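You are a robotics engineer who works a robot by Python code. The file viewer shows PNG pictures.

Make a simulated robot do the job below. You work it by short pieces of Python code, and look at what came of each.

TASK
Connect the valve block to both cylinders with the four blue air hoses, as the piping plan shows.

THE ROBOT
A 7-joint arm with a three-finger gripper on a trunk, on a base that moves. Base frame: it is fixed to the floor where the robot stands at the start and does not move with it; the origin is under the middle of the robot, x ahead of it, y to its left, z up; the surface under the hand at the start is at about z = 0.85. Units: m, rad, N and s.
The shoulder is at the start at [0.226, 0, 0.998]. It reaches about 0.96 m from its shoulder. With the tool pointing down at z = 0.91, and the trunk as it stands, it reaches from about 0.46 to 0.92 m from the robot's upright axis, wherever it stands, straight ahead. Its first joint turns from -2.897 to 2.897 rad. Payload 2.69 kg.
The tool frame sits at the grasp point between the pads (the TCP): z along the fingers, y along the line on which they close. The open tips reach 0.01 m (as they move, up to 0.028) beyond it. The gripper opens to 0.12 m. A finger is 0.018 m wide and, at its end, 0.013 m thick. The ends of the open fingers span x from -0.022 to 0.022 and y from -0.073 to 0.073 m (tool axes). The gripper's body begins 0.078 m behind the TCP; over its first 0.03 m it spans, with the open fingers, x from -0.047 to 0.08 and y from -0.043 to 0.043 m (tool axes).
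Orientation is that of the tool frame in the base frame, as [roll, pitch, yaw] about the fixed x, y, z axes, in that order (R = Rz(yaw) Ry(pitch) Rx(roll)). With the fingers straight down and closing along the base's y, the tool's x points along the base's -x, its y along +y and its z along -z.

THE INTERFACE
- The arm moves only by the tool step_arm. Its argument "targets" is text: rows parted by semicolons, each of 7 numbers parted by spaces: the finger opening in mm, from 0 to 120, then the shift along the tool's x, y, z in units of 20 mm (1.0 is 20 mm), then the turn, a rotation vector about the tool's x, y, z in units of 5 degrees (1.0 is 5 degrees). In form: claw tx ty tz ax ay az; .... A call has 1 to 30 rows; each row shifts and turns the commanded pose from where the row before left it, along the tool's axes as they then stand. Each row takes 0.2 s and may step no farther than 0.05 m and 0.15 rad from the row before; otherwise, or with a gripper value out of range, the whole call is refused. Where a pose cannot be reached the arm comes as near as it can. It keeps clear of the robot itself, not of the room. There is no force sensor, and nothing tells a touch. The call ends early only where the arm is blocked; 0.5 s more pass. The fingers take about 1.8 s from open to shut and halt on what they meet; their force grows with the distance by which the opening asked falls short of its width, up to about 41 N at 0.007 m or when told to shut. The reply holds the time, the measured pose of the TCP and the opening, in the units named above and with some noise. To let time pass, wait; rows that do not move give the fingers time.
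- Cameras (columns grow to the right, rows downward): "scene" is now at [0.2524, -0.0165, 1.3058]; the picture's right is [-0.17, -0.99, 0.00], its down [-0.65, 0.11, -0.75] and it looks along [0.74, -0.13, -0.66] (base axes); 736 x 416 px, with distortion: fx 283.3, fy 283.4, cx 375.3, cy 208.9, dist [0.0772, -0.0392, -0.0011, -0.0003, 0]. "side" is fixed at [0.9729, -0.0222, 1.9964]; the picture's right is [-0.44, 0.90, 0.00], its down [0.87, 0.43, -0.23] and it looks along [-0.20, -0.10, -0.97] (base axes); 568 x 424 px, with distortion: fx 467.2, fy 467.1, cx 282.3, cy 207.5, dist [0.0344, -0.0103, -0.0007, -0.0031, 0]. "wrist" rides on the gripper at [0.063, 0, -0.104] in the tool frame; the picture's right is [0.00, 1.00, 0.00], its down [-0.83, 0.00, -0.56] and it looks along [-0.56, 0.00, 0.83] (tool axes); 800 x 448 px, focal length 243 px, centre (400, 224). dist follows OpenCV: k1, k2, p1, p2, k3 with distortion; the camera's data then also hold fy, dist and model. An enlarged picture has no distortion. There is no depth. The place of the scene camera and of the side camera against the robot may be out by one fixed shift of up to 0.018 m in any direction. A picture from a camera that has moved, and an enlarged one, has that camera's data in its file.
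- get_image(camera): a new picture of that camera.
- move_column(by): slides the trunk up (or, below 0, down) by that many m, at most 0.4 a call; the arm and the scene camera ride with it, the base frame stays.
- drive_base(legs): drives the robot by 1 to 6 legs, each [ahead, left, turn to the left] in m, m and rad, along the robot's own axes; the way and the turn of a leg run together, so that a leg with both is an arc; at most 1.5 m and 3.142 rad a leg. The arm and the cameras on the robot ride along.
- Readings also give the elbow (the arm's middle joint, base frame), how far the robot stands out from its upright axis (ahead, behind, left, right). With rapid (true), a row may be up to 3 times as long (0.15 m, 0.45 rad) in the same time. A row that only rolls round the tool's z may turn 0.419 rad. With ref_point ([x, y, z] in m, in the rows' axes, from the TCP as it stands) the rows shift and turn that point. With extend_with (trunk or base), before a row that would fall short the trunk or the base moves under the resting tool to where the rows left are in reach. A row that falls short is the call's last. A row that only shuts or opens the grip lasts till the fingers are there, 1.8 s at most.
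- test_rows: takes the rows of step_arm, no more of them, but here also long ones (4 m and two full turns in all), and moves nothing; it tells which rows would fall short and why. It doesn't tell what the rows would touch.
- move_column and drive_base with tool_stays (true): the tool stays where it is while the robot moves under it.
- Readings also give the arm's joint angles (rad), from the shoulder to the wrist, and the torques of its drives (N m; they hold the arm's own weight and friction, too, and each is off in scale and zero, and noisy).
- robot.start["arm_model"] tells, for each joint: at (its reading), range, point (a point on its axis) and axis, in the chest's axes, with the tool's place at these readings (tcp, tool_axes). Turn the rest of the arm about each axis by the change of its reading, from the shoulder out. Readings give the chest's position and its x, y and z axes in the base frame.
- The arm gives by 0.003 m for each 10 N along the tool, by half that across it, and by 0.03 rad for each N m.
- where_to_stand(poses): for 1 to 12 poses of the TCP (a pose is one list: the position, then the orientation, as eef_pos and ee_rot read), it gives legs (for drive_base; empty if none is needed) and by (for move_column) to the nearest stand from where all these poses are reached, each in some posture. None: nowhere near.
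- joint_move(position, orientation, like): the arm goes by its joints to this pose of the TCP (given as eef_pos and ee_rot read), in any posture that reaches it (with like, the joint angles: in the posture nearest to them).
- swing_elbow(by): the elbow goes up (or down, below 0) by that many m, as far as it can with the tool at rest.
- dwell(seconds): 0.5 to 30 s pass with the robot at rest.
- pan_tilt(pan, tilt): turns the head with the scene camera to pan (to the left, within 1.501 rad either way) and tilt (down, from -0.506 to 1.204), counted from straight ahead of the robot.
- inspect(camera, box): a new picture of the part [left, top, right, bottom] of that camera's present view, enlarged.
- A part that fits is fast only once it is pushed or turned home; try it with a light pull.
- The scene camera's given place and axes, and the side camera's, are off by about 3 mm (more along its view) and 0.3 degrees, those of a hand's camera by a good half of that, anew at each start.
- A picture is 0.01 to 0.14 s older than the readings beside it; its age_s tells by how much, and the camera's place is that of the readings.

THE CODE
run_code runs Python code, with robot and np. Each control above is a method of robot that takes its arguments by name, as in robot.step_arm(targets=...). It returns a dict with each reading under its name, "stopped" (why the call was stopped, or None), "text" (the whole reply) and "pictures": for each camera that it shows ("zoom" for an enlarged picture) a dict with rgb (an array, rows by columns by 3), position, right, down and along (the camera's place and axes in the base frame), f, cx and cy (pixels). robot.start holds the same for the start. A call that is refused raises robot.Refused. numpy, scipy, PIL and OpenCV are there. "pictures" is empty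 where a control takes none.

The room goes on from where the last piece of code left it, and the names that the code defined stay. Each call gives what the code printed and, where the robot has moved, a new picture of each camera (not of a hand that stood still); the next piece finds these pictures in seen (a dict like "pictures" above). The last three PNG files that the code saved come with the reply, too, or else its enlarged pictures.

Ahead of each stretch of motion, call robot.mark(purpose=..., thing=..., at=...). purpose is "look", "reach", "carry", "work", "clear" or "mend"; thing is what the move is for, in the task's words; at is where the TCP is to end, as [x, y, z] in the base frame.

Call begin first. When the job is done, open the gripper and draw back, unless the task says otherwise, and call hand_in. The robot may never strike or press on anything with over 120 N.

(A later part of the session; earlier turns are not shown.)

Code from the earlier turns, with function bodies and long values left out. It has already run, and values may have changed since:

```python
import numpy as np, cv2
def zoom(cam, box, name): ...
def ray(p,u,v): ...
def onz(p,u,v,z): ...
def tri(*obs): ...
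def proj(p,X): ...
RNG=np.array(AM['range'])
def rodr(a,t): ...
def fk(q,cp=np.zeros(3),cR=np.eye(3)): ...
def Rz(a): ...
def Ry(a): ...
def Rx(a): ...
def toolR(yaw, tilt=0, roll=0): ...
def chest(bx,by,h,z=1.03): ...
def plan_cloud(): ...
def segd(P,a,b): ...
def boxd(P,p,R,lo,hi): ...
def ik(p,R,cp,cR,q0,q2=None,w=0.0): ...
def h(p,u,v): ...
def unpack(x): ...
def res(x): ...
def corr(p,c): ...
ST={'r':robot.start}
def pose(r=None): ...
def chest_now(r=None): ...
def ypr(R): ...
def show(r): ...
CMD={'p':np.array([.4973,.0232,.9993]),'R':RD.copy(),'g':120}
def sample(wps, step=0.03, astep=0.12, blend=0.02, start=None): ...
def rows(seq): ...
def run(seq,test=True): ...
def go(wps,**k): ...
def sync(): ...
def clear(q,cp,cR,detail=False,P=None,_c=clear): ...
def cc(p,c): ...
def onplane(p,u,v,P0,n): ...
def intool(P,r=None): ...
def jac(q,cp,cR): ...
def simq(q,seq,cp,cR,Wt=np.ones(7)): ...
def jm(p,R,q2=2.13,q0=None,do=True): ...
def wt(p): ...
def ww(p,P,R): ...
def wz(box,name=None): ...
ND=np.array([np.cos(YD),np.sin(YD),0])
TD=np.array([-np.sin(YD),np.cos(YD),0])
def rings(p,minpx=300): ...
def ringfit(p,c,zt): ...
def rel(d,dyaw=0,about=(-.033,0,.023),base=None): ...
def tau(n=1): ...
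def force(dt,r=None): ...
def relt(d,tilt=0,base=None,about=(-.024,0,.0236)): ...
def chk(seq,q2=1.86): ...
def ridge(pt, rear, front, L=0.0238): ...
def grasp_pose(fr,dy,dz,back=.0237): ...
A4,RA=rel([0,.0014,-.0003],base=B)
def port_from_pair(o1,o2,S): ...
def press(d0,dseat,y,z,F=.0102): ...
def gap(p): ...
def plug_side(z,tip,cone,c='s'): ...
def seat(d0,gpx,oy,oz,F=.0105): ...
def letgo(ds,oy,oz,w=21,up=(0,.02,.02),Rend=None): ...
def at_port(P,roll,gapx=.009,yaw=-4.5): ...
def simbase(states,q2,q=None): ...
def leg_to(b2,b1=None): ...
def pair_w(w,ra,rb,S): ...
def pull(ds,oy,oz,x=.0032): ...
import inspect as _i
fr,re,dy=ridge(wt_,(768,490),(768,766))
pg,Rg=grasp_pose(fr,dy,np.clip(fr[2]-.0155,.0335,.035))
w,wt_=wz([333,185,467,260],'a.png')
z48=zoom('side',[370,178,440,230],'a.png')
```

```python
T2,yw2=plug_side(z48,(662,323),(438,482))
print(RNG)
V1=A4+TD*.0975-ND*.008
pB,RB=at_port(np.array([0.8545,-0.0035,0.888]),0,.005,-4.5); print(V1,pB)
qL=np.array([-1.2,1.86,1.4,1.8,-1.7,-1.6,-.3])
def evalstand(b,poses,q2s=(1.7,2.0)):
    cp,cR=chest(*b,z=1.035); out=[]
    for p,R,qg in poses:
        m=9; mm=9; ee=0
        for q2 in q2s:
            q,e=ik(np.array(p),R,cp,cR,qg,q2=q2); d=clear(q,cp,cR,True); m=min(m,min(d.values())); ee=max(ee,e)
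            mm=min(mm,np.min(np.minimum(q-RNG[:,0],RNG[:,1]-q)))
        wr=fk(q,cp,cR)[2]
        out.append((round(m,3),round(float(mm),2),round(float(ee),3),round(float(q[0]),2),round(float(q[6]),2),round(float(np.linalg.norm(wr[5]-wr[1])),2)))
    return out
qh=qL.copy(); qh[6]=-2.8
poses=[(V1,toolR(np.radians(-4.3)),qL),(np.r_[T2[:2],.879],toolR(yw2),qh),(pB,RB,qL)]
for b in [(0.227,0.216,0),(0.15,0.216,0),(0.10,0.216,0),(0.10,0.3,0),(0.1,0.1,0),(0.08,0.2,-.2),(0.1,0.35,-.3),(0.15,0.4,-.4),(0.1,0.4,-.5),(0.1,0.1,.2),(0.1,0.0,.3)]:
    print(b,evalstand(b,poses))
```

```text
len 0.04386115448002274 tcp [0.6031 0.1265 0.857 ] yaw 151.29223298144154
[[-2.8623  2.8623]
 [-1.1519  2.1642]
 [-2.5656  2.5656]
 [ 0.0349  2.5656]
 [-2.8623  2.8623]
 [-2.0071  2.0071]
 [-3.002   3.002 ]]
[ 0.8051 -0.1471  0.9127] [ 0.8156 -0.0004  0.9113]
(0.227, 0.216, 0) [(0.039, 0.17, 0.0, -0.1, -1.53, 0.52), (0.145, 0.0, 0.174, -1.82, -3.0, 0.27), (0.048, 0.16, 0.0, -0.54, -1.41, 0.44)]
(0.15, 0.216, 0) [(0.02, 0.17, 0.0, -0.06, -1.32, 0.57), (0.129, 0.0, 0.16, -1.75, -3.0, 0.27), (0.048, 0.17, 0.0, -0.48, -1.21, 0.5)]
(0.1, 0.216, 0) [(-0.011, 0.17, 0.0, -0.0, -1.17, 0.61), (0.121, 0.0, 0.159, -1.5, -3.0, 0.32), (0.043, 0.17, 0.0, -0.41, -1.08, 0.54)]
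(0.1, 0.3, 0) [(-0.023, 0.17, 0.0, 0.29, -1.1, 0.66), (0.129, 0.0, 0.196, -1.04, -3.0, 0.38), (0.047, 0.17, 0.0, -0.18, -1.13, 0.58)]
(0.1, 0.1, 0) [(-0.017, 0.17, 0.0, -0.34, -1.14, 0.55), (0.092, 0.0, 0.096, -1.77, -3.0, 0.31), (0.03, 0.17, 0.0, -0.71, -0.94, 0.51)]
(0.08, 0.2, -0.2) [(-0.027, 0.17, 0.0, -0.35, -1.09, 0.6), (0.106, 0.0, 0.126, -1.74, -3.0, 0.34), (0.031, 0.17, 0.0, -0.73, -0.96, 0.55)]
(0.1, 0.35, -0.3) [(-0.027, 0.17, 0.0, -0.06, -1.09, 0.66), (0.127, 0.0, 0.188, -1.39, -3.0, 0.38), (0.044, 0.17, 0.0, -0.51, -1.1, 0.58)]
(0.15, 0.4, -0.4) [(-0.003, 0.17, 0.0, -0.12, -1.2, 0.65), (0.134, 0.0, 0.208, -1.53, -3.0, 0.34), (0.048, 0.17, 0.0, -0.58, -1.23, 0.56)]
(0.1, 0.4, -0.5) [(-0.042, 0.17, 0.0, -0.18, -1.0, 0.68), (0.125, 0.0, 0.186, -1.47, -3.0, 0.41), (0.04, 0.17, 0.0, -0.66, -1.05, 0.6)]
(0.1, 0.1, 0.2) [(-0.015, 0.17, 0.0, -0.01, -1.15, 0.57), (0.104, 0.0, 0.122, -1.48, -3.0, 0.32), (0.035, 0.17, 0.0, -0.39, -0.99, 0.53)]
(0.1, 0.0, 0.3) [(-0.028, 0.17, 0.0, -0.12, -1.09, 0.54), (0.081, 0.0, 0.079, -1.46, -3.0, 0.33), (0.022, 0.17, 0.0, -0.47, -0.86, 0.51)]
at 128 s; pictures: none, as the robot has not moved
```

```python
import itertools,time
res=[]
t0=time.time()
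P2=np.r_[T2[:2]+[.003,.0025],.879]
for bx,by,hh in itertools.product([0.02,0.08,0.14,0.2],[-.3,-.2,-.1,0,.1],[0,.3,.6,.9]):
    cp,cR=chest(bx,by,hh,z=1.035)
    sh=np.array([bx,by])+.226*np.array([np.cos(hh),np.sin(hh)])
    if np.linalg.norm(sh-P2[:2])<.28: continue
    q,e=ik(P2,toolR(np.radians(90)),cp,cR,np.array([-1.2,1.86,1.4,2.1,-1.8,-1.5,-2.3]),q2=1.86)
    q7=q[6]-(yw2-np.pi/2)
    qq,e2=ik(pB,RB,cp,cR,np.array([-.4,1.86,1.4,1.4,-1.7,-1.6,-1.]),q2=1.86); d=min(clear(qq,cp,cR,True).values())
    if q[0]>-1.6 and e<.002: res.append((bx,by,hh,round(q[0],2),round(q[3],2),round(q7,2),round(d,3),round(e2,3)))
for r_ in res: print(*r_)
print(time.time()-t0)
```

```text
0.02 -0.3 0.3 -1.35 1.72 -2.69 -0.022 0.0
0.02 -0.3 0.6 -0.96 1.79 -2.86 -0.022 0.0
0.02 -0.3 0.9 -0.5 1.75 -2.97 -0.023 0.0
0.02 -0.2 0.3 -1.32 1.96 -2.97 -0.021 0.0
0.02 -0.2 0.6 -0.88 1.99 -3.13 -0.021 0.0
0.02 -0.2 0.9 -0.4 1.9 -3.23 -0.023 0.0
0.02 -0.1 0.3 -1.21 2.13 -3.26 -0.011 0.0
0.02 -0.1 0.6 -0.73 2.11 -3.41 -0.009 0.0
0.02 -0.1 0.9 -0.23 1.98 -3.48 -0.017 0.0
0.02 0 0 -1.48 2.2 -3.36 -0.004 0.0
0.02 0 0.3 -1.02 2.23 -3.55 0.004 0.0
0.02 0 0.6 -0.51 2.15 -3.68 0.003 0.0
0.02 0 0.9 -0.0 1.98 -3.71 -0.011 0.0
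0.02 0.1 0 -1.26 2.27 -3.66 0.012 0.0
0.02 0.1 0.3 -0.75 2.24 -3.82 0.016 0.0
0.02 0.1 0.6 -0.24 2.11 -3.9 0.01 0.0
0.02 0.1 0.9 0.25 1.9 -3.88 -0.022 0.0
0.08 -0.3 0.3 -1.52 1.88 -2.68 -0.021 0.0
0.08 -0.3 0.6 -1.13 1.96 -2.86 -0.021 0.0
0.08 -0.3 0.9 -0.67 1.94 -3.0 -0.022 0.0
0.08 -0.2 0.3 -1.5 2.13 -2.96 -0.017 0.0
0.08 -0.2 0.6 -1.05 2.16 -3.15 -0.012 0.0
0.08 -0.2 0.9 -0.55 2.1 -3.28 -0.013 0.0
0.08 -0.1 0.3 -1.38 2.31 -3.27 0.001 0.0
0.08 -0.1 0.6 -0.88 2.29 -3.46 0.006 0.0
0.08 -0.1 0.9 -0.35 2.18 -3.56 0.002 0.0
0.08 0 0.3 -1.15 2.41 -3.6 0.019 0.0
0.08 0 0.6 -0.61 2.34 -3.77 0.021 0.0
0.08 0 0.9 -0.1 2.18 -3.82 0.012 0.0
0.08 0.1 0 -1.38 2.45 -3.72 0.026 0.0
0.08 0.1 0.3 -0.84 2.42 -3.93 0.033 0.0
0.08 0.1 0.6 -0.3 2.29 -4.03 0.03 0.0
0.08 0.1 0.9 0.19 2.1 -4.03 0.015 0.0
0.14 -0.3 0.6 -1.31 2.11 -2.84 -0.019 0.0
0.14 -0.3 0.9 -0.84 2.11 -3.0 -0.018 0.0
0.14 -0.2 0.6 -1.23 2.32 -3.14 -0.002 0.0
0.14 -0.2 0.9 -0.71 2.28 -3.3 -0.0 0.0
0.14 -0.1 0.3 -1.56 2.46 -3.25 0.011 0.0
0.14 -0.1 0.6 -1.03 2.46 -3.48 0.019 0.0
0.14 -0.1 0.9 -0.48 2.37 -3.63 0.017 0.0
0.14 0 0.9 -0.18 2.37 -3.93 0.03 0.0
0.14 0.1 0.6 -0.38 2.46 -4.07 0.045 0.0
0.14 0.1 0.9 0.14 2.28 -4.07 0.036 0.0
0.2 -0.3 0.6 -1.5 2.23 -2.78 -0.016 0.0
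0.2 -0.3 0.9 -1.02 2.25 -2.97 -0.011 0.0
0.2 -0.2 0.6 -1.43 2.46 -3.08 0.006 0.0
0.2 -0.2 0.9 -0.89 2.44 -3.3 0.011 0.0
6.567754507064819
at 128 s; pictures: none, as the robot has not moved
```

```python
res=[]
RV=toolR(np.radians(-4.3))
for bx,by,hh in itertools.product([0.17,0.2,0.23,0.26],[.2,.27,.34,.41],[-.2,0,.2,.4,.6]):
    cp,cR=chest(bx,by,hh,z=1.035)
    q,e=ik(P2,toolR(yw2),cp,cR,np.array([-1.0,1.86,1.4,2.3,-1.8,-1.5,1.5]),q2=1.86)
    if e>.002 or q[3]>2.5 or q[0]<-1.5: continue
    dd=[]
    for q2 in (1.7,2.0):
        qq,e2=ik(V1,RV,cp,cR,np.array([-.1,1.86,1.4,1.4,-1.7,-1.6,-1.5]),q2=q2); dd.append(min(clear(qq,cp,cR,True).values()))
    if min(dd)>.02 and e2<.002: print(bx,by,hh,'pick',q.round(2),'V1',qq.round(2),np.round(dd,3))
```

```text
0.2 0.41 -0.2 pick [-0.57  1.86  1.39  2.46 -1.89 -1.46  1.55] V1 [ 0.2   1.99  1.94  1.12 -2.11 -1.46 -1.33] [0.025 0.026]
0.23 0.27 0.4 pick [ 0.04  1.86  1.37  2.5  -1.9  -1.46  1.5 ] V1 [ 0.77  1.99  1.89  1.2  -2.08 -1.45 -1.39] [0.037 0.037]
0.23 0.34 0.2 pick [-0.05  1.86  1.39  2.46 -1.89 -1.46  1.43] V1 [ 0.66  1.99  1.94  1.12 -2.11 -1.46 -1.39] [0.037 0.036]
0.23 0.41 0 pick [-0.16  1.86  1.42  2.4  -1.88 -1.46  1.4 ] V1 [ 0.56  1.99  2.02  1.   -2.17 -1.46 -1.35] [0.03  0.029]
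0.26 0.27 0.6 pick [ 0.38  1.86  1.41  2.41 -1.88 -1.46  1.44] V1 [ 1.12  1.99  2.    1.03 -2.15 -1.46 -1.35] [0.028 0.028]
0.26 0.34 0.2 pick [ 0.02  1.86  1.37  2.5  -1.9  -1.46  1.32] V1 [ 0.64  2.    1.88  1.21 -2.08 -1.45 -1.48] [0.039 0.039]
0.26 0.34 0.4 pick [ 0.32  1.86  1.43  2.36 -1.87 -1.46  1.36] V1 [ 1.04  1.99  2.07  0.93 -2.21 -1.46 -1.34] [0.028 0.027]
0.26 0.41 0 pick [-0.1   1.86  1.4   2.44 -1.89 -1.46  1.3 ] V1 [ 0.54  1.99  1.95  1.1  -2.12 -1.46 -1.45] [0.039 0.039]
at 128 s; pictures: none, as the robot has not moved
```

```python
zs=zoom('scene',[90,260,210,350],'a.png')
b0=np.array(ST['r']['robot x, y, heading'])
PH=np.array([.824,-.438,1.057]); RHh=toolR(np.radians(45))
sq=sample([((.575,-.52,.96),toolR(np.radians(130)),0),((.72,-.52,1.03),toolR(np.radians(80)),0),(PH,RHh,0)],step=.035,astep=.14)
print(len(sq)); chk(sq,1.7); chk(sq,2.0)
cp,cR=chest_now(); q=np.array(ST['r']['joint angles'])
for pp,RR,g in sq: q,e=ik(pp,RR,cp,cR,q,q2=1.86)
qH=q
for mid in [(0.074,-0.083,0),(0.224,0.052,0.2),(0.15,0.0,0.1)]:
    leg,path=leg_to(mid,b0); print('leg',leg)
    simbase([(b,PH,RHh) for b in path[::2]],1.86,qH)
```

```text
15
min clear {'upper': 0.17, 'fore': 0.094, 'barrel': 0.136, 'neck': 0.082, 'body': 0.05, 'cam': 0.093, 'fing': 0.058} end q [-0.55  1.83  1.21  1.02 -1.61 -2.01 -0.74] 0.0001
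min clear {'upper': 0.209, 'fore': 0.114, 'barrel': 0.137, 'neck': 0.082, 'body': 0.05, 'cam': 0.093, 'fing': 0.058} end q [-0.59  2.    1.52  1.02 -1.92 -1.84 -0.7 ] 0.0
leg [0.1811879926112521, 0.817992870932775, -0.565]
[ 0.13 -0.91  0.56] [ 0.82 -0.44  1.06] [-0.56  1.86  1.27  1.01 -1.67 -1.97 -0.73]  fing 0.066 elbow [ 0.5  -0.49  1.15]
[ 0.07 -0.71  0.42] [ 0.82 -0.44  1.06] [-0.53  1.86  1.25  1.23 -1.75 -1.96 -1.15]  fing 0.066 elbow [ 0.5  -0.35  1.15]
[ 0.04 -0.5   0.28] [ 0.82 -0.44  1.06] [-0.39  1.86  1.24  1.28 -1.77 -1.96 -1.49]  fore 0.059 elbow [ 0.55 -0.25  1.15]
[ 0.04 -0.29  0.14] [ 0.82 -0.44  1.06] [-0.16  1.86  1.25  1.18 -1.73 -1.97 -1.74]  fore 0.038 elbow [ 0.61 -0.19  1.15]
[ 0.07 -0.08  0.  ] [ 0.82 -0.44  1.06] [ 0.14  1.86  1.28  0.88 -1.62 -1.98 -1.86]  upper 0.02 elbow [ 0.64 -0.16  1.15]
leg [0.4505199439554431, 0.8592946976737814, -0.36499999999999994]
[ 0.13 -0.91  0.56] [ 0.82 -0.44  1.06] [-0.56  1.86  1.27  1.01 -1.67 -1.97 -0.73]  fing 0.066 elbow [ 0.5  -0.49  1.15]
[ 0.12 -0.67  0.47] [ 0.82 -0.44  1.06] [-0.55  1.86  1.2   1.49 -1.85 -1.95 -1.36]  fore 0.066 elbow [ 0.53 -0.29  1.15]
[ 0.13 -0.42  0.38] [ 0.82 -0.44  1.06] [-0.25  1.86  1.17  1.59 -1.89 -1.94 -1.86]  upper 0.02 elbow [ 0.64 -0.16  1.15]
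[ 0.17 -0.18  0.29] [ 0.82 -0.44  1.06] [ 0.2   1.86  1.22  1.38 -1.81 -1.96 -2.17]  upper -0.034 elbow [ 0.73 -0.12  1.15]
[0.22 0.05 0.2 ] [ 0.82 -0.44  1.06] [ 0.81  1.86  1.27  0.67 -1.52 -1.99 -2.1 ]  upper -0.029 elbow [ 0.71 -0.13  1.15]
leg [0.32071602015324635, 0.858573071860696, -0.46499999999999997]
[ 0.13 -0.91  0.56] [ 0.82 -0.44  1.06] [-0.56  1.86  1.27  1.01 -1.67 -1.97 -0.73]  fing 0.066 elbow [ 0.5  -0.49  1.15]
[ 0.09 -0.68  0.45] [ 0.82 -0.44  1.06] [-0.54  1.86  1.22  1.37 -1.8  -1.96 -1.26]  fing 0.066 elbow [ 0.51 -0.32  1.15]
[ 0.09 -0.45  0.33] [ 0.82 -0.44  1.06] [-0.32  1.86  1.21  1.45 -1.84 -1.95 -1.69]  fore 0.044 elbow [ 0.59 -0.2   1.15]
[ 0.1  -0.22  0.22] [ 0.82 -0.44  1.06] [ 0.03  1.86  1.24  1.29 -1.78 -1.96 -1.98]  upper -0.009 elbow [ 0.67 -0.14  1.15]
[ 0.15 -0.    0.1 ] [ 0.82 -0.44  1.06] [ 0.49  1.86  1.28  0.79 -1.58 -1.98 -2.01]  upper -0.017 elbow [ 0.68 -0.14  1.15]
at 128 s; pictures: a.png
```

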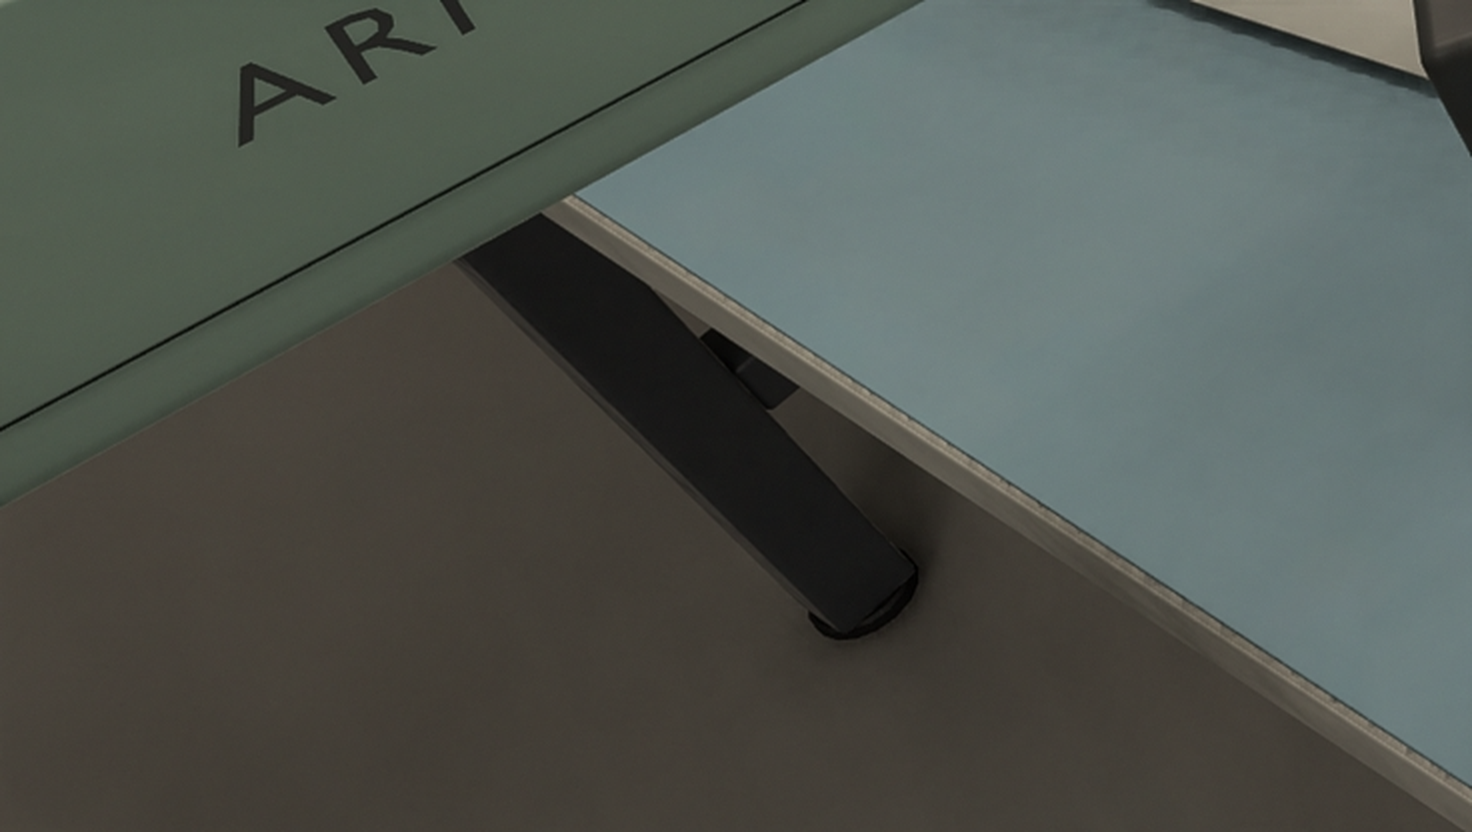

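```python
print('leg foot',onz(*h(zs,880,600),0.01),onz(*h(zs,842,630),0.01))
def route(mid,ride,fin,q2,PH=PH,verbose=False):
    l1,p1=leg_to(mid,b0); m2=np.array(mid)+np.r_[ride,0]; l2,p2=leg_to(m2,np.array(mid)); l3,p3=leg_to(fin,m2)
    P3=PH+np.r_[ride,0]
    st=[(b,PH) for b in p1]+[(b,PH+np.r_[b[:2]-np.array(mid[:2]),0]) for b in p2[1::2]]+[(b,P3) for b in p3]
    q=qH.copy(); out=[]; ee=0; q6=0
    for b,p in st:
        cp,cR=chest(*b,z=1.035); q,e=ik(p,RHh,cp,cR,q,q2=q2); d=clear(q,cp,cR,True); out.append(min(d.values())); ee=max(ee,e)
        if verbose: print(np.round(b,2),p.round(2),q.round(2),min(d,key=d.get),min(d.values()),round(e,4))
    return np.round([min(out[:9]),min(out[9:13]),min(out[13:]),ee],3),(l1,l2,l3)
for mid,ride in [((0.03,-0.28,0.2),(0.005,.3)),((0.02,-0.2,0.2),(0.005,.3)),((0.03,-0.15,0.1),(0.005,.3)),((0.074,-0.083,0),(0.005,.3))]:
    print(mid,[route(mid,ride,(0.23,0.34,0.2),q2)[0] for q2 in (1.75,1.86,2.0)])
```

```text
leg foot [0.598  0.3982 0.01  ] [0.579 0.402 0.01 ]
(0.03, -0.28, 0.2) [array([0.035, 0.024, 0.016, 0.   ]), array([0.042, 0.031, 0.024, 0.   ]), array([0.066, 0.038, 0.05 , 0.   ])]
(0.02, -0.2, 0.2) [array([0.041, 0.033, 0.018, 0.   ]), array([0.047, 0.037, 0.024, 0.   ]), array([0.066, 0.038, 0.05 , 0.   ])]
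(0.03, -0.15, 0.1) [array([0.038, 0.028, 0.019, 0.   ]), array([0.043, 0.032, 0.024, 0.   ]), array([0.066, 0.038, 0.05 , 0.   ])]
(0.074, -0.083, 0) [array([0.014, 0.003, 0.018, 0.   ]), array([0.02 , 0.007, 0.024, 0.   ]), array([0.051, 0.038, 0.05 , 0.   ])]
at 128 s; pictures: none, as the robot has not moved
```

```python
print(route((0.01,-0.19,0.2),(0.012,.32),(0.23,0.34,0.2),1.8,verbose=True))
print([route((0.01,-0.19,0.2),(0.012,.32),(0.23,0.34,0.2),q2)[0] for q2 in (1.7,1.86,2.0)])
```

```text
[ 0.13 -0.91  0.56] [ 0.82 -0.44  1.06] [-0.55  1.83  1.21  1.01 -1.61 -2.01 -0.73] fing 0.066 0.0
[ 0.1  -0.82  0.52] [ 0.82 -0.44  1.06] [-0.53  1.82  1.2   1.13 -1.66 -2.01 -0.93] fing 0.066 0.0
[ 0.07 -0.73  0.47] [ 0.82 -0.44  1.06] [-0.47  1.82  1.19  1.2  -1.68 -2.01 -1.11] fing 0.066 0.0
[ 0.05 -0.64  0.43] [ 0.82 -0.44  1.06] [-0.39  1.82  1.19  1.22 -1.69 -2.01 -1.27] fore 0.061 0.0
[ 0.04 -0.55  0.38] [ 0.82 -0.44  1.06] [-0.29  1.82  1.19  1.21 -1.69 -2.01 -1.4 ] fore 0.056 0.0
[ 0.02 -0.46  0.34] [ 0.82 -0.44  1.06] [-0.17  1.82  1.2   1.16 -1.67 -2.01 -1.51] fore 0.051 0.0
[ 0.01 -0.37  0.29] [ 0.82 -0.44  1.06] [-0.03  1.83  1.21  1.06 -1.63 -2.01 -1.58] fore 0.046 0.0
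[ 0.01 -0.28  0.25] [ 0.82 -0.44  1.06] [ 0.14  1.83  1.22  0.89 -1.56 -2.01 -1.61] fore 0.045 0.0
[ 0.01 -0.19  0.2 ] [ 0.82 -0.44  1.06] [ 0.35  1.84  1.2   0.61 -1.43 -2.01 -1.57] fore 0.051 0.0
[ 0.01 -0.15  0.2 ] [ 0.83 -0.4   1.06] [ 0.35  1.84  1.2   0.61 -1.43 -2.01 -1.57] fore 0.049 0.0
[ 0.01 -0.07  0.2 ] [ 0.83 -0.32  1.06] [ 0.35  1.84  1.2   0.61 -1.43 -2.01 -1.57] cam 0.04 0.0
[0.02 0.01 0.2 ] [ 0.83 -0.24  1.06] [ 0.35  1.84  1.2   0.61 -1.43 -2.01 -1.57] fore 0.041 0.0
[0.02 0.09 0.2 ] [ 0.83 -0.16  1.06] [ 0.35  1.84  1.2   0.61 -1.43 -2.01 -1.57] fore 0.037 0.0
[0.02 0.13 0.2 ] [ 0.84 -0.12  1.06] [ 0.35  1.84  1.2   0.61 -1.43 -2.01 -1.57] fore 0.035 0.0
[0.05 0.16 0.2 ] [ 0.84 -0.12  1.06] [ 0.35  1.84  1.21  0.73 -1.49 -2.01 -1.69] fore 0.025 0.0
[0.07 0.18 0.2 ] [ 0.84 -0.12  1.06] [ 0.36  1.84  1.22  0.81 -1.53 -2.01 -1.79] fore 0.024 0.0
[0.1  0.21 0.2 ] [ 0.84 -0.12  1.06] [ 0.39  1.84  1.22  0.86 -1.55 -2.01 -1.88] fore 0.029 0.0
[0.13 0.24 0.2 ] [ 0.84 -0.12  1.06] [ 0.43  1.83  1.22  0.9  -1.57 -2.01 -1.96] fore 0.037 0.0
[0.15 0.26 0.2 ] [ 0.84 -0.12  1.06] [ 0.48  1.83  1.22  0.92 -1.57 -2.01 -2.03] fore 0.046 0.0
[0.18 0.29 0.2 ] [ 0.84 -0.12  1.06] [ 0.54  1.83  1.22  0.92 -1.57 -2.01 -2.09] fore 0.055 0.0
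[0.2  0.31 0.2 ] [ 0.84 -0.12  1.06] [ 0.6   1.83  1.22  0.9  -1.57 -2.01 -2.14] cam 0.058 0.0
[0.23 0.34 0.2 ] [ 0.84 -0.12  1.06] [ 0.68  1.83  1.22  0.87 -1.55 -2.01 -2.18] cam 0.058 0.0
(array([0.045, 0.037, 0.024, 0.   ]), ([0.16005073698372826, 0.7138505089813281, -0.36499999999999994], [0.0753349847885145, 0.3112372729396566, 0.0], [0.24557440765794114, 0.16449076054128803, 0.0]))
[array([0.045, 0.037, 0.024, 0.   ]), array([0.05 , 0.04 , 0.029, 0.   ]), array([0.066, 0.04 , 0.057, 0.   ])]
at 128 s; pictures: none, as the robot has not moved
```

```python
robot.mark(purpose="carry",thing="SHUTTLE B hose's free plug to valve port 1",at=[0.805,-0.147,0.913])
r=run(sq)
```

```text
t 131.6 stopped None p [ 0.8258 -0.4384  1.0565] yaw/tilt/roll [44.9  -0.06  0.32] w 0.0148
  q [-0.567  1.929  1.382  1.    -1.778 -1.918 -0.721] elbow [0.4903, -0.4945, 1.1621] trunk [-0.611, 0.003] base [0.1272, -0.908, 0.565]
  tau [-0.27, 20.6, -8.8, -1.07, 0.13, 0.16, -0.07] clear {'upper': 0.19, 'fore': 0.104, 'barrel': 0.167, 'neck': 0.094, 'body': 0.075, 'cam': 0.099, 'fing': 0.068}
  err [ 0.0018 -0.0004 -0.0005] [ 0.27  0.19 -0.1 ]
at 132 s; pictures: scene, wrist, side
```

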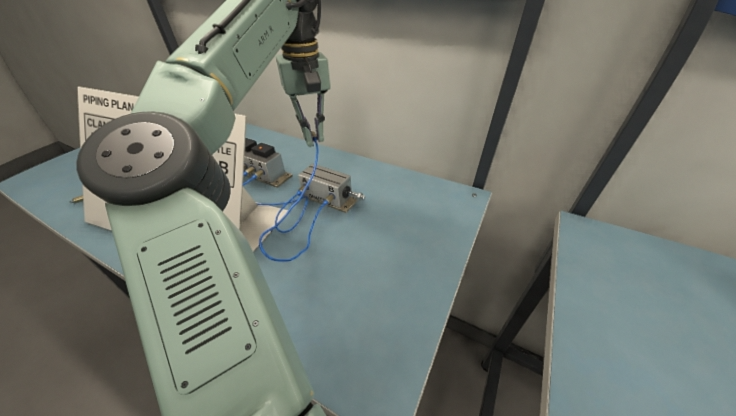

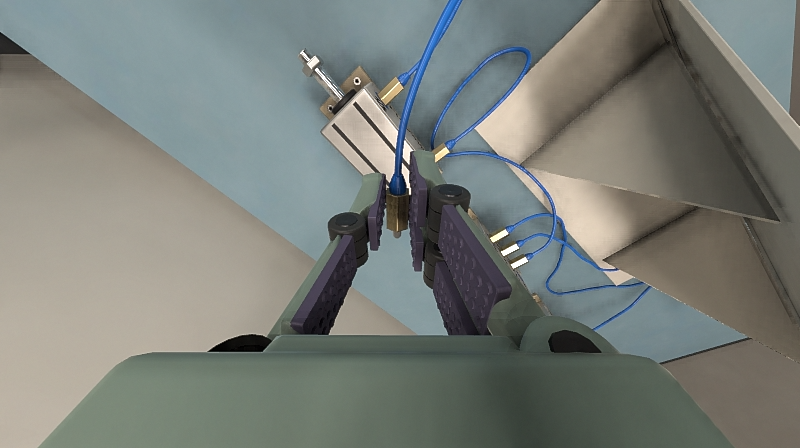

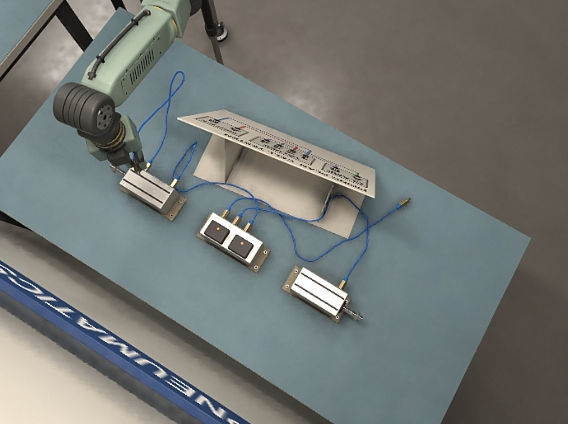

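```python
leg,path=leg_to((0.02,-0.21,0.2)); print(leg)
r=robot.drive_base(legs=[leg],tool_stays=True); show(r); print(r['text'][:300]); sync()
```

```text
[0.1619666530033848, 0.6914016794934899, -0.36499999999999994]
t 147.1 stopped None p [ 0.8249 -0.4371  1.0565] yaw/tilt/roll [44.84 -0.17  0.09] w 0.0151
  q [ 0.236  1.969  1.539  0.759 -1.829 -1.878 -1.623] elbow [0.5705, -0.2095, 1.1746] trunk [-0.612, 0.002] base [0.0233, -0.2058, 0.202]
  tau [-0.04, 21.37, -7.13, -1.3, 0.1, 0.05, -0.05] clear {'upper': 0.089, 'fore': 0.066, 'barrel': 0.171, 'neck': 0.095, 'body': 0.075, 'cam': 0.1, 'fing': 0.068}
time_s: 147.1
eef_pos: [0.8249, -0.4371, 1.0565]
ee_rot: [3.14, 0.003, -2.359]
gripper_width: 0.0151
joint angles: [0.236, 1.969, 1.539, 0.759, -1.829, -1.878, -1.623]
joint torques: [-0.04, 21.37, -7.13, -1.3, 0.1, 0.05, -0.05]
elbow: [0.5705, -0.2095, 1.1746]
trunk travel left (down, up): [-0.612,
at 147 s; pictures: scene, wrist, side
```

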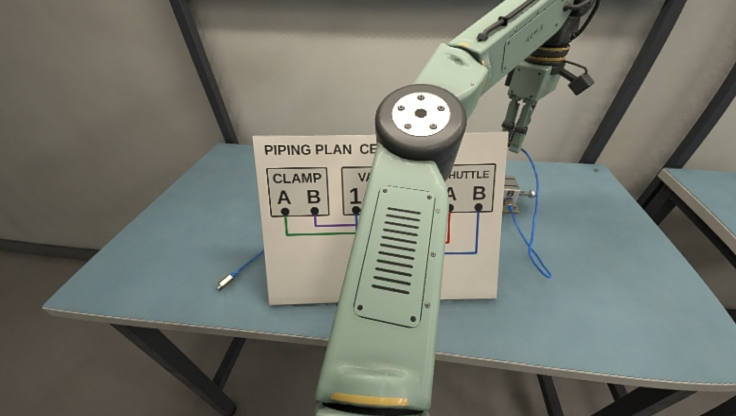

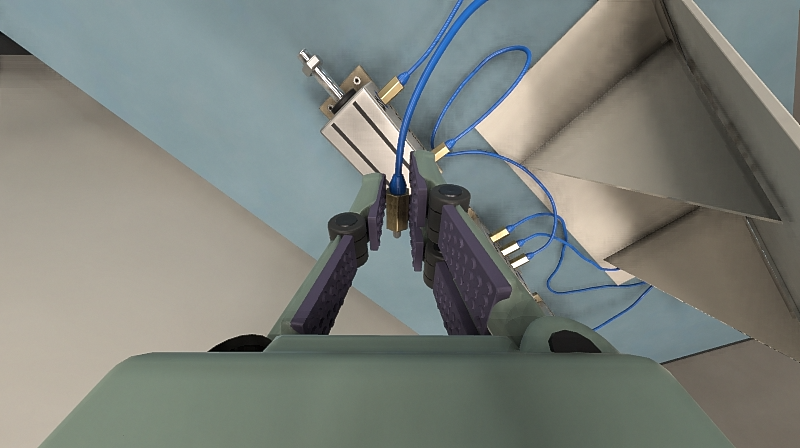

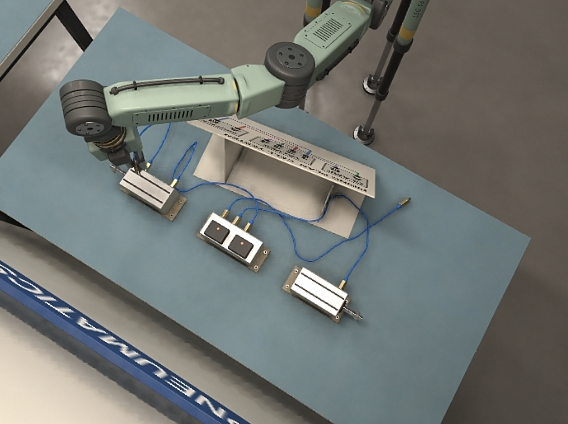

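```python
b1=np.array(ST['r']['robot x, y, heading']); q=np.array(ST['r']['joint angles'])
leg,path=leg_to(b1+[.008,.315,0]); m=[min(clear(q,*chest(*b,z=1.035),True).values()) for b in path]; print(leg,m)
if min(m)>.025:
    r=robot.drive_base(legs=[leg]); show(r); sync()
    b1=np.array(ST['r']['robot x, y, heading']); leg,path=leg_to((0.23,0.34,0.2)); print(leg)
    simbase([(b,CMD['p'],CMD['R']) for b in path],ST['r']['joint angles'][1])
```

```text
[0.07103549380571605, 0.3069901604608494, 0.0] [0.064, 0.053, 0.05, 0.044, 0.047, 0.05, 0.053, 0.054, 0.053]
t 150.3 stopped None p [ 0.8346 -0.1182  1.0574] yaw/tilt/roll [45.13 -0.17  0.09] w 0.0151
  q [ 0.236  1.969  1.539  0.759 -1.827 -1.878 -1.625] elbow [0.5811, 0.1104, 1.1738] trunk [-0.612, 0.002] base [0.032, 0.111, 0.209]
  tau [-0.41, 21.49, -7.42, -1.64, -0.04, 0.15, -0.05] clear {'upper': 0.088, 'fore': 0.053, 'barrel': 0.166, 'neck': 0.101, 'body': 0.064, 'cam': 0.055, 'fing': 0.079}
[0.24037978644507857, 0.18401950134394388, -0.00899999999999998]
[0.03 0.11 0.21] [ 0.83 -0.12  1.06] [ 0.23  1.97  1.53  0.79 -1.83 -1.88 -1.64]  fore 0.053 elbow [0.59 0.12 1.18]
[0.06 0.14 0.21] [ 0.83 -0.12  1.06] [ 0.24  1.97  1.51  0.86 -1.84 -1.87 -1.74]  fore 0.051 elbow [0.61 0.14 1.18]
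[0.08 0.17 0.21] [ 0.83 -0.12  1.06] [ 0.27  1.97  1.49  0.91 -1.85 -1.87 -1.83]  fore 0.053 elbow [0.63 0.16 1.18]
[0.11 0.2  0.21] [ 0.83 -0.12  1.06] [ 0.31  1.97  1.48  0.95 -1.85 -1.87 -1.9 ]  cam 0.056 elbow [0.65 0.17 1.18]
[0.13 0.23 0.2 ] [ 0.83 -0.12  1.06] [ 0.36  1.97  1.48  0.96 -1.85 -1.87 -1.97]  cam 0.056 elbow [0.67 0.18 1.18]
[0.16 0.25 0.2 ] [ 0.83 -0.12  1.06] [ 0.42  1.97  1.48  0.96 -1.85 -1.87 -2.03]  cam 0.056 elbow [0.69 0.19 1.18]
[0.18 0.28 0.2 ] [ 0.83 -0.12  1.06] [ 0.49  1.97  1.48  0.95 -1.85 -1.87 -2.09]  cam 0.056 elbow [0.71 0.2  1.18]
[0.21 0.31 0.2 ] [ 0.83 -0.12  1.06] [ 0.57  1.97  1.49  0.92 -1.85 -1.87 -2.13]  cam 0.056 elbow [0.72 0.21 1.18]
[0.23 0.34 0.2 ] [ 0.83 -0.12  1.06] [ 0.65  1.97  1.5   0.87 -1.84 -1.88 -2.17]  cam 0.056 elbow [0.74 0.21 1.18]
at 150 s; pictures: scene, wrist, side
```

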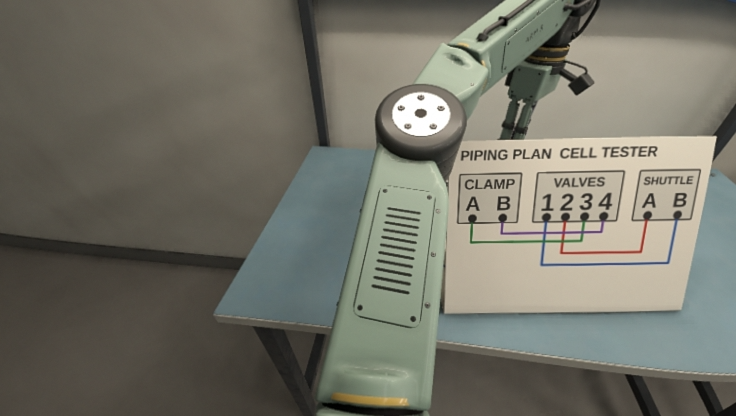

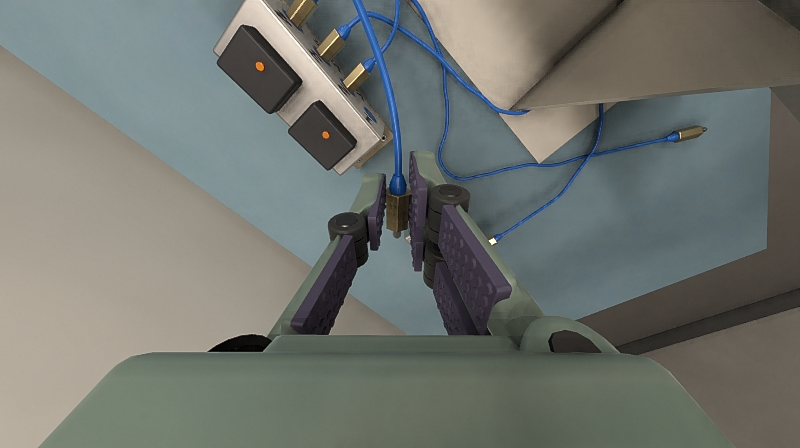

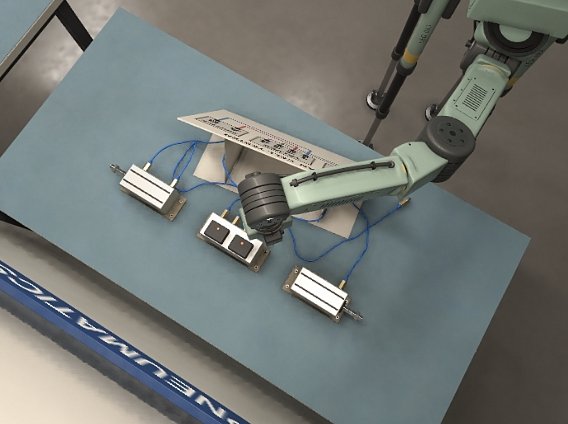

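```python
z50=zoom('side',[330,0,568,178],'a.png')
z51=zoom('side',[110,100,290,234],'b.png')
print(ST['r']['text'])
```

```text
time_s: 150.3
eef_pos: [0.8346, -0.1182, 1.0574]
ee_rot: [3.14, 0.003, -2.354]
gripper_width: 0.0151
joint angles: [0.236, 1.969, 1.539, 0.759, -1.827, -1.878, -1.625]
joint torques: [-0.41, 21.49, -7.42, -1.64, -0.04, 0.15, -0.05]
elbow: [0.5811, 0.1104, 1.1738]
trunk travel left (down, up): [-0.612, 0.002]
robot x, y, heading: [0.032, 0.111, 0.209]
stands out: [0.791, 0.306, 0.306, 0.446]
chest position: [0.1521, 0.136, 1.0335]
chest axes: [[0.979, 0.2037, -0.0001], [-0.2037, 0.979, -0.0002], [0.0, 0.0002, 1.0]]
head pan, tilt: [-0.169, 0.717]
at 150 s; pictures: a.png, b.png
```

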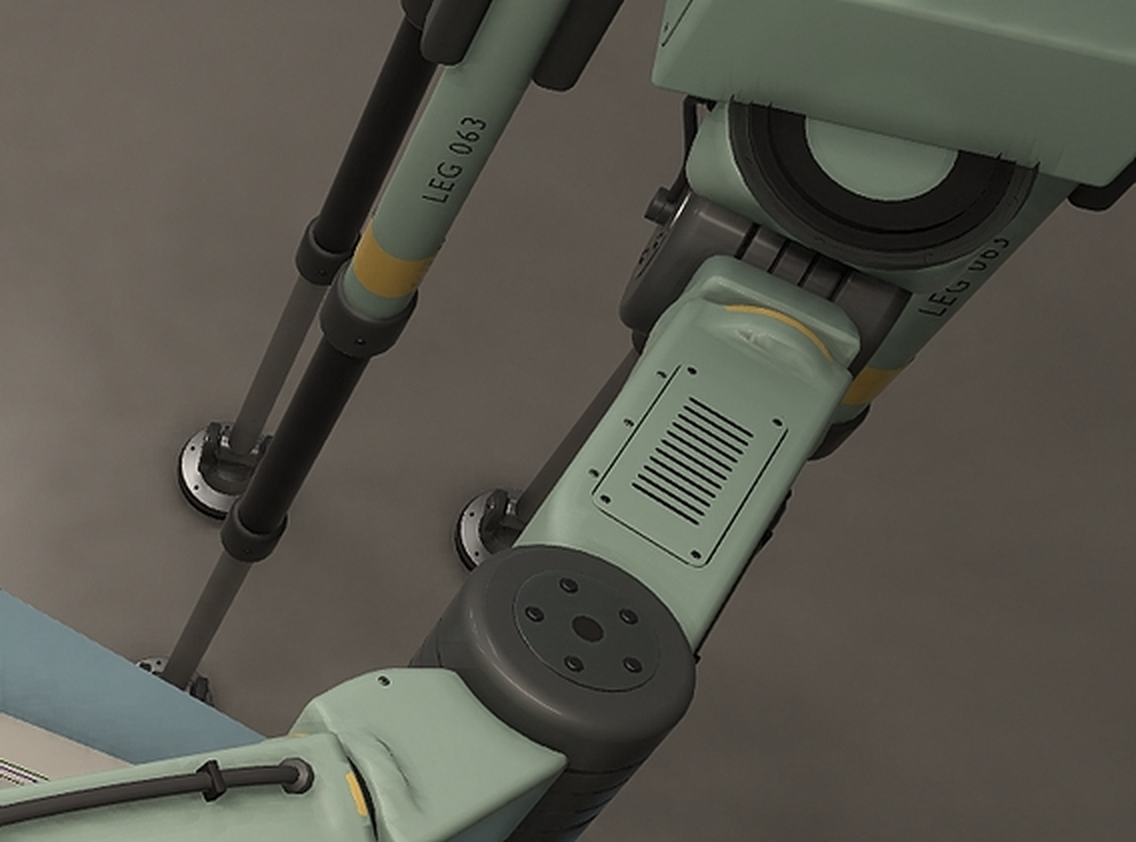

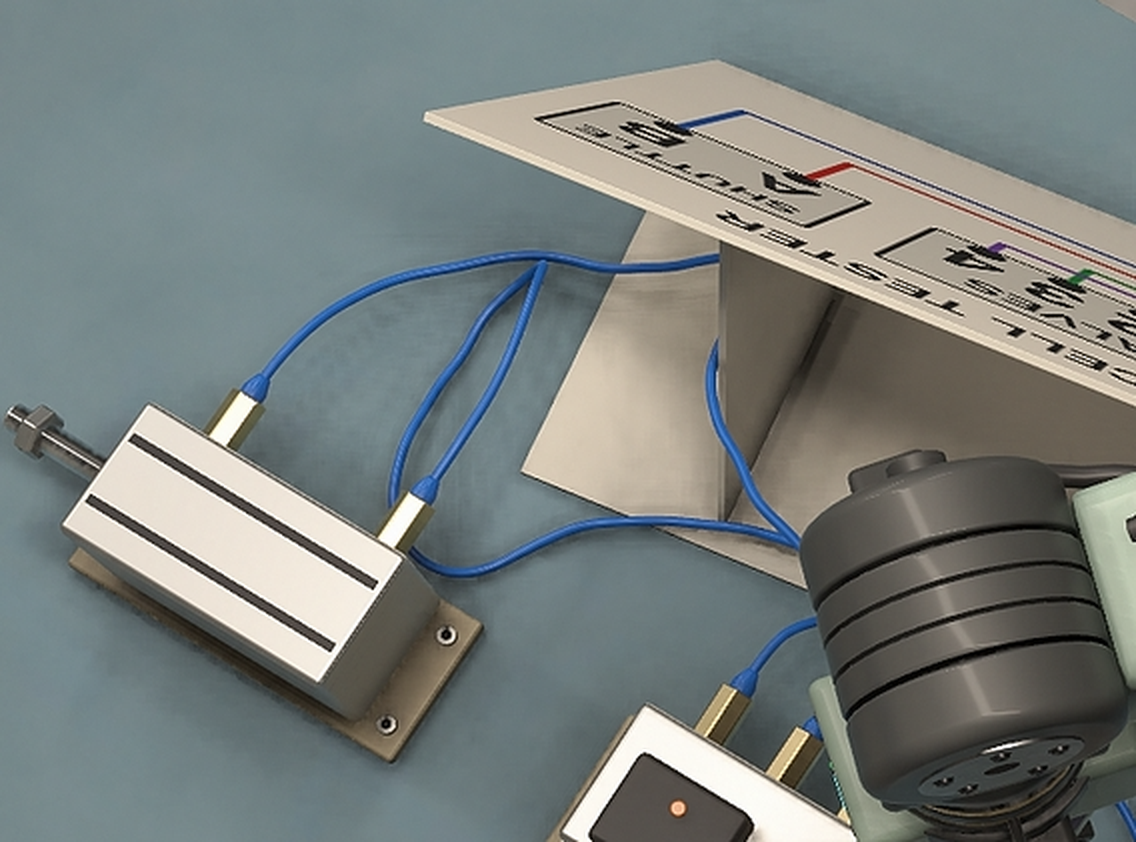

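```python
r=robot.drive_base(legs=[leg],tool_stays=True); show(r); sync()
w52,w52t=wz([200,0,500,168],'a.png')
z52=zoom('side',[190,140,370,274],'b.png')
```

```text
t 156.9 stopped None p [ 0.8351 -0.1178  1.0558] yaw/tilt/roll [45.18 -0.17 -0.03] w 0.0151
  q [ 0.635  1.986  1.545  0.88  -1.88  -1.854 -2.155] elbow [0.7338, 0.2093, 1.1827] trunk [-0.613, 0.0] base [0.2292, 0.335, 0.188]
  tau [-0.19, 20.31, -8.18, -2.13, -0.07, -0.03, 0.01] clear {'upper': 0.124, 'fore': 0.088, 'barrel': 0.164, 'neck': 0.101, 'body': 0.065, 'cam': 0.056, 'fing': 0.08}
at 157 s; pictures: scene, wrist, side, a.png, b.png
```

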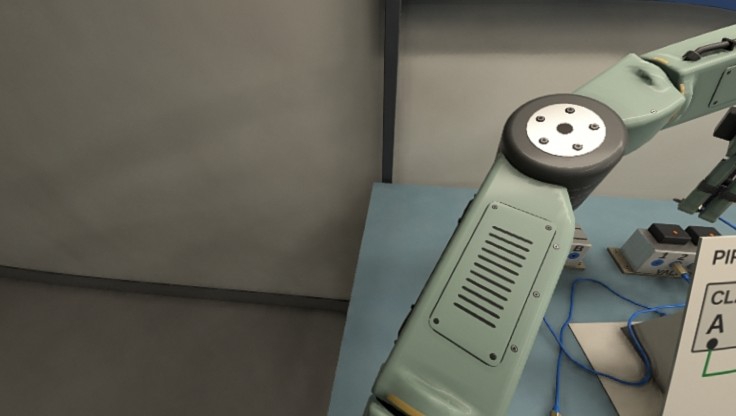

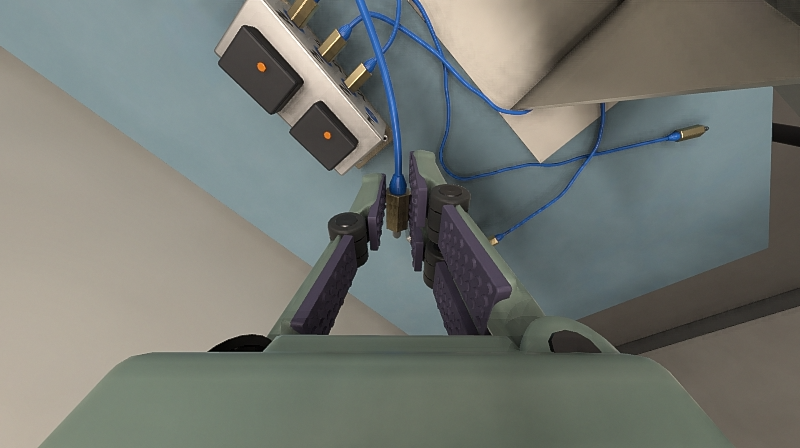

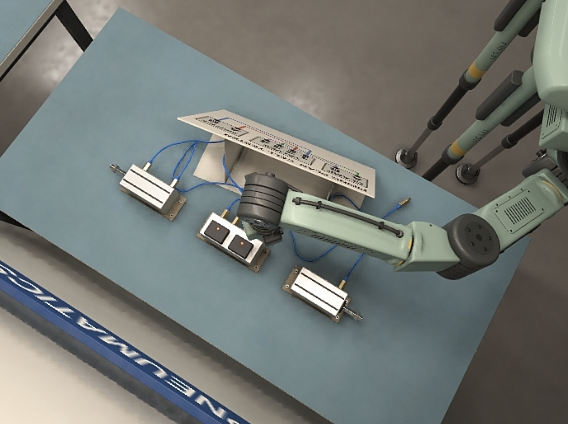

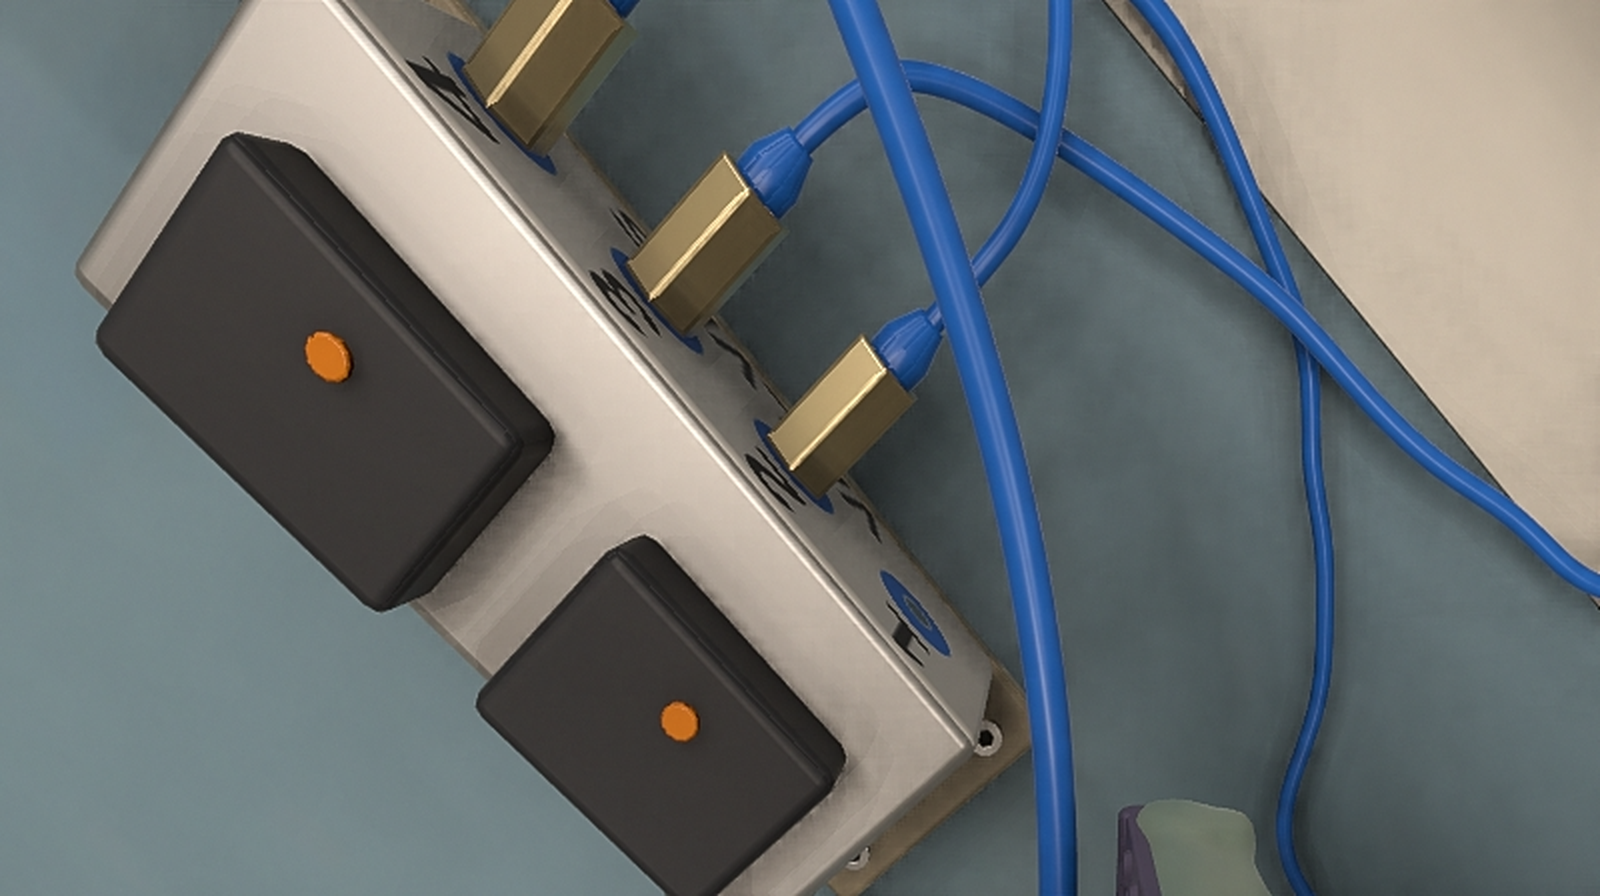

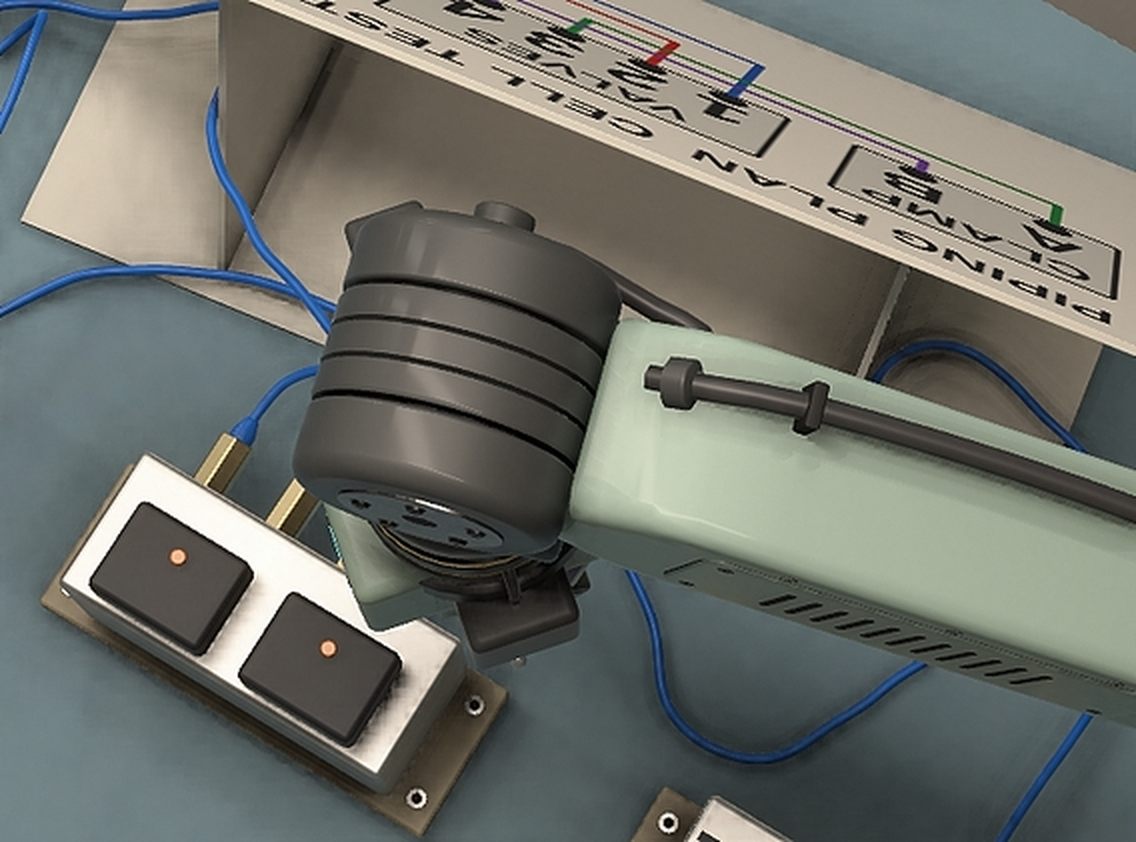

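```python
for zz in (.886,.888,.890): print(onz(*h(w52,918,612),zz), onz(*h(w52,794,467),zz), onz(*h(w52,503,114),zz))
print(V1, V1+RV@np.array([-.039,0,.0233]))
sq=sample([((.825,-.132,1.0),toolR(np.radians(20)),0),((.803,-.141,.955),toolR(np.radians(2)),0),(V1-ND*.002,RV,0)],step=.025,astep=.12)
print(len(sq)); chk(sq,1.75); chk(sq,2.0)
```

```text
[ 0.8438 -0.1487  0.886 ] [ 0.8415 -0.1813  0.886 ] [ 0.8358 -0.2463  0.886 ]
[ 0.8434 -0.1488  0.888 ] [ 0.8412 -0.1812  0.888 ] [ 0.8354 -0.2456  0.888 ]
[ 0.843  -0.1489  0.89  ] [ 0.8408 -0.181   0.89  ] [ 0.8351 -0.245   0.89  ]
[ 0.8051 -0.1471  0.9127] [ 0.844  -0.15    0.8894]
9
min clear {'upper': 0.103, 'fore': 0.036, 'barrel': 0.037, 'neck': 0.054, 'body': 0.05, 'cam': 0.018, 'fing': 0.08} end q [ 0.6   1.75  1.52  1.14 -1.71 -1.69 -1.48] 0.0
min clear {'upper': 0.121, 'fore': 0.036, 'barrel': 0.037, 'neck': 0.054, 'body': 0.05, 'cam': 0.018, 'fing': 0.08} end q [ 0.64  2.    1.94  1.14 -2.11 -1.45 -1.4 ] 0.0
at 157 s; pictures: none, as the robot has not moved
```

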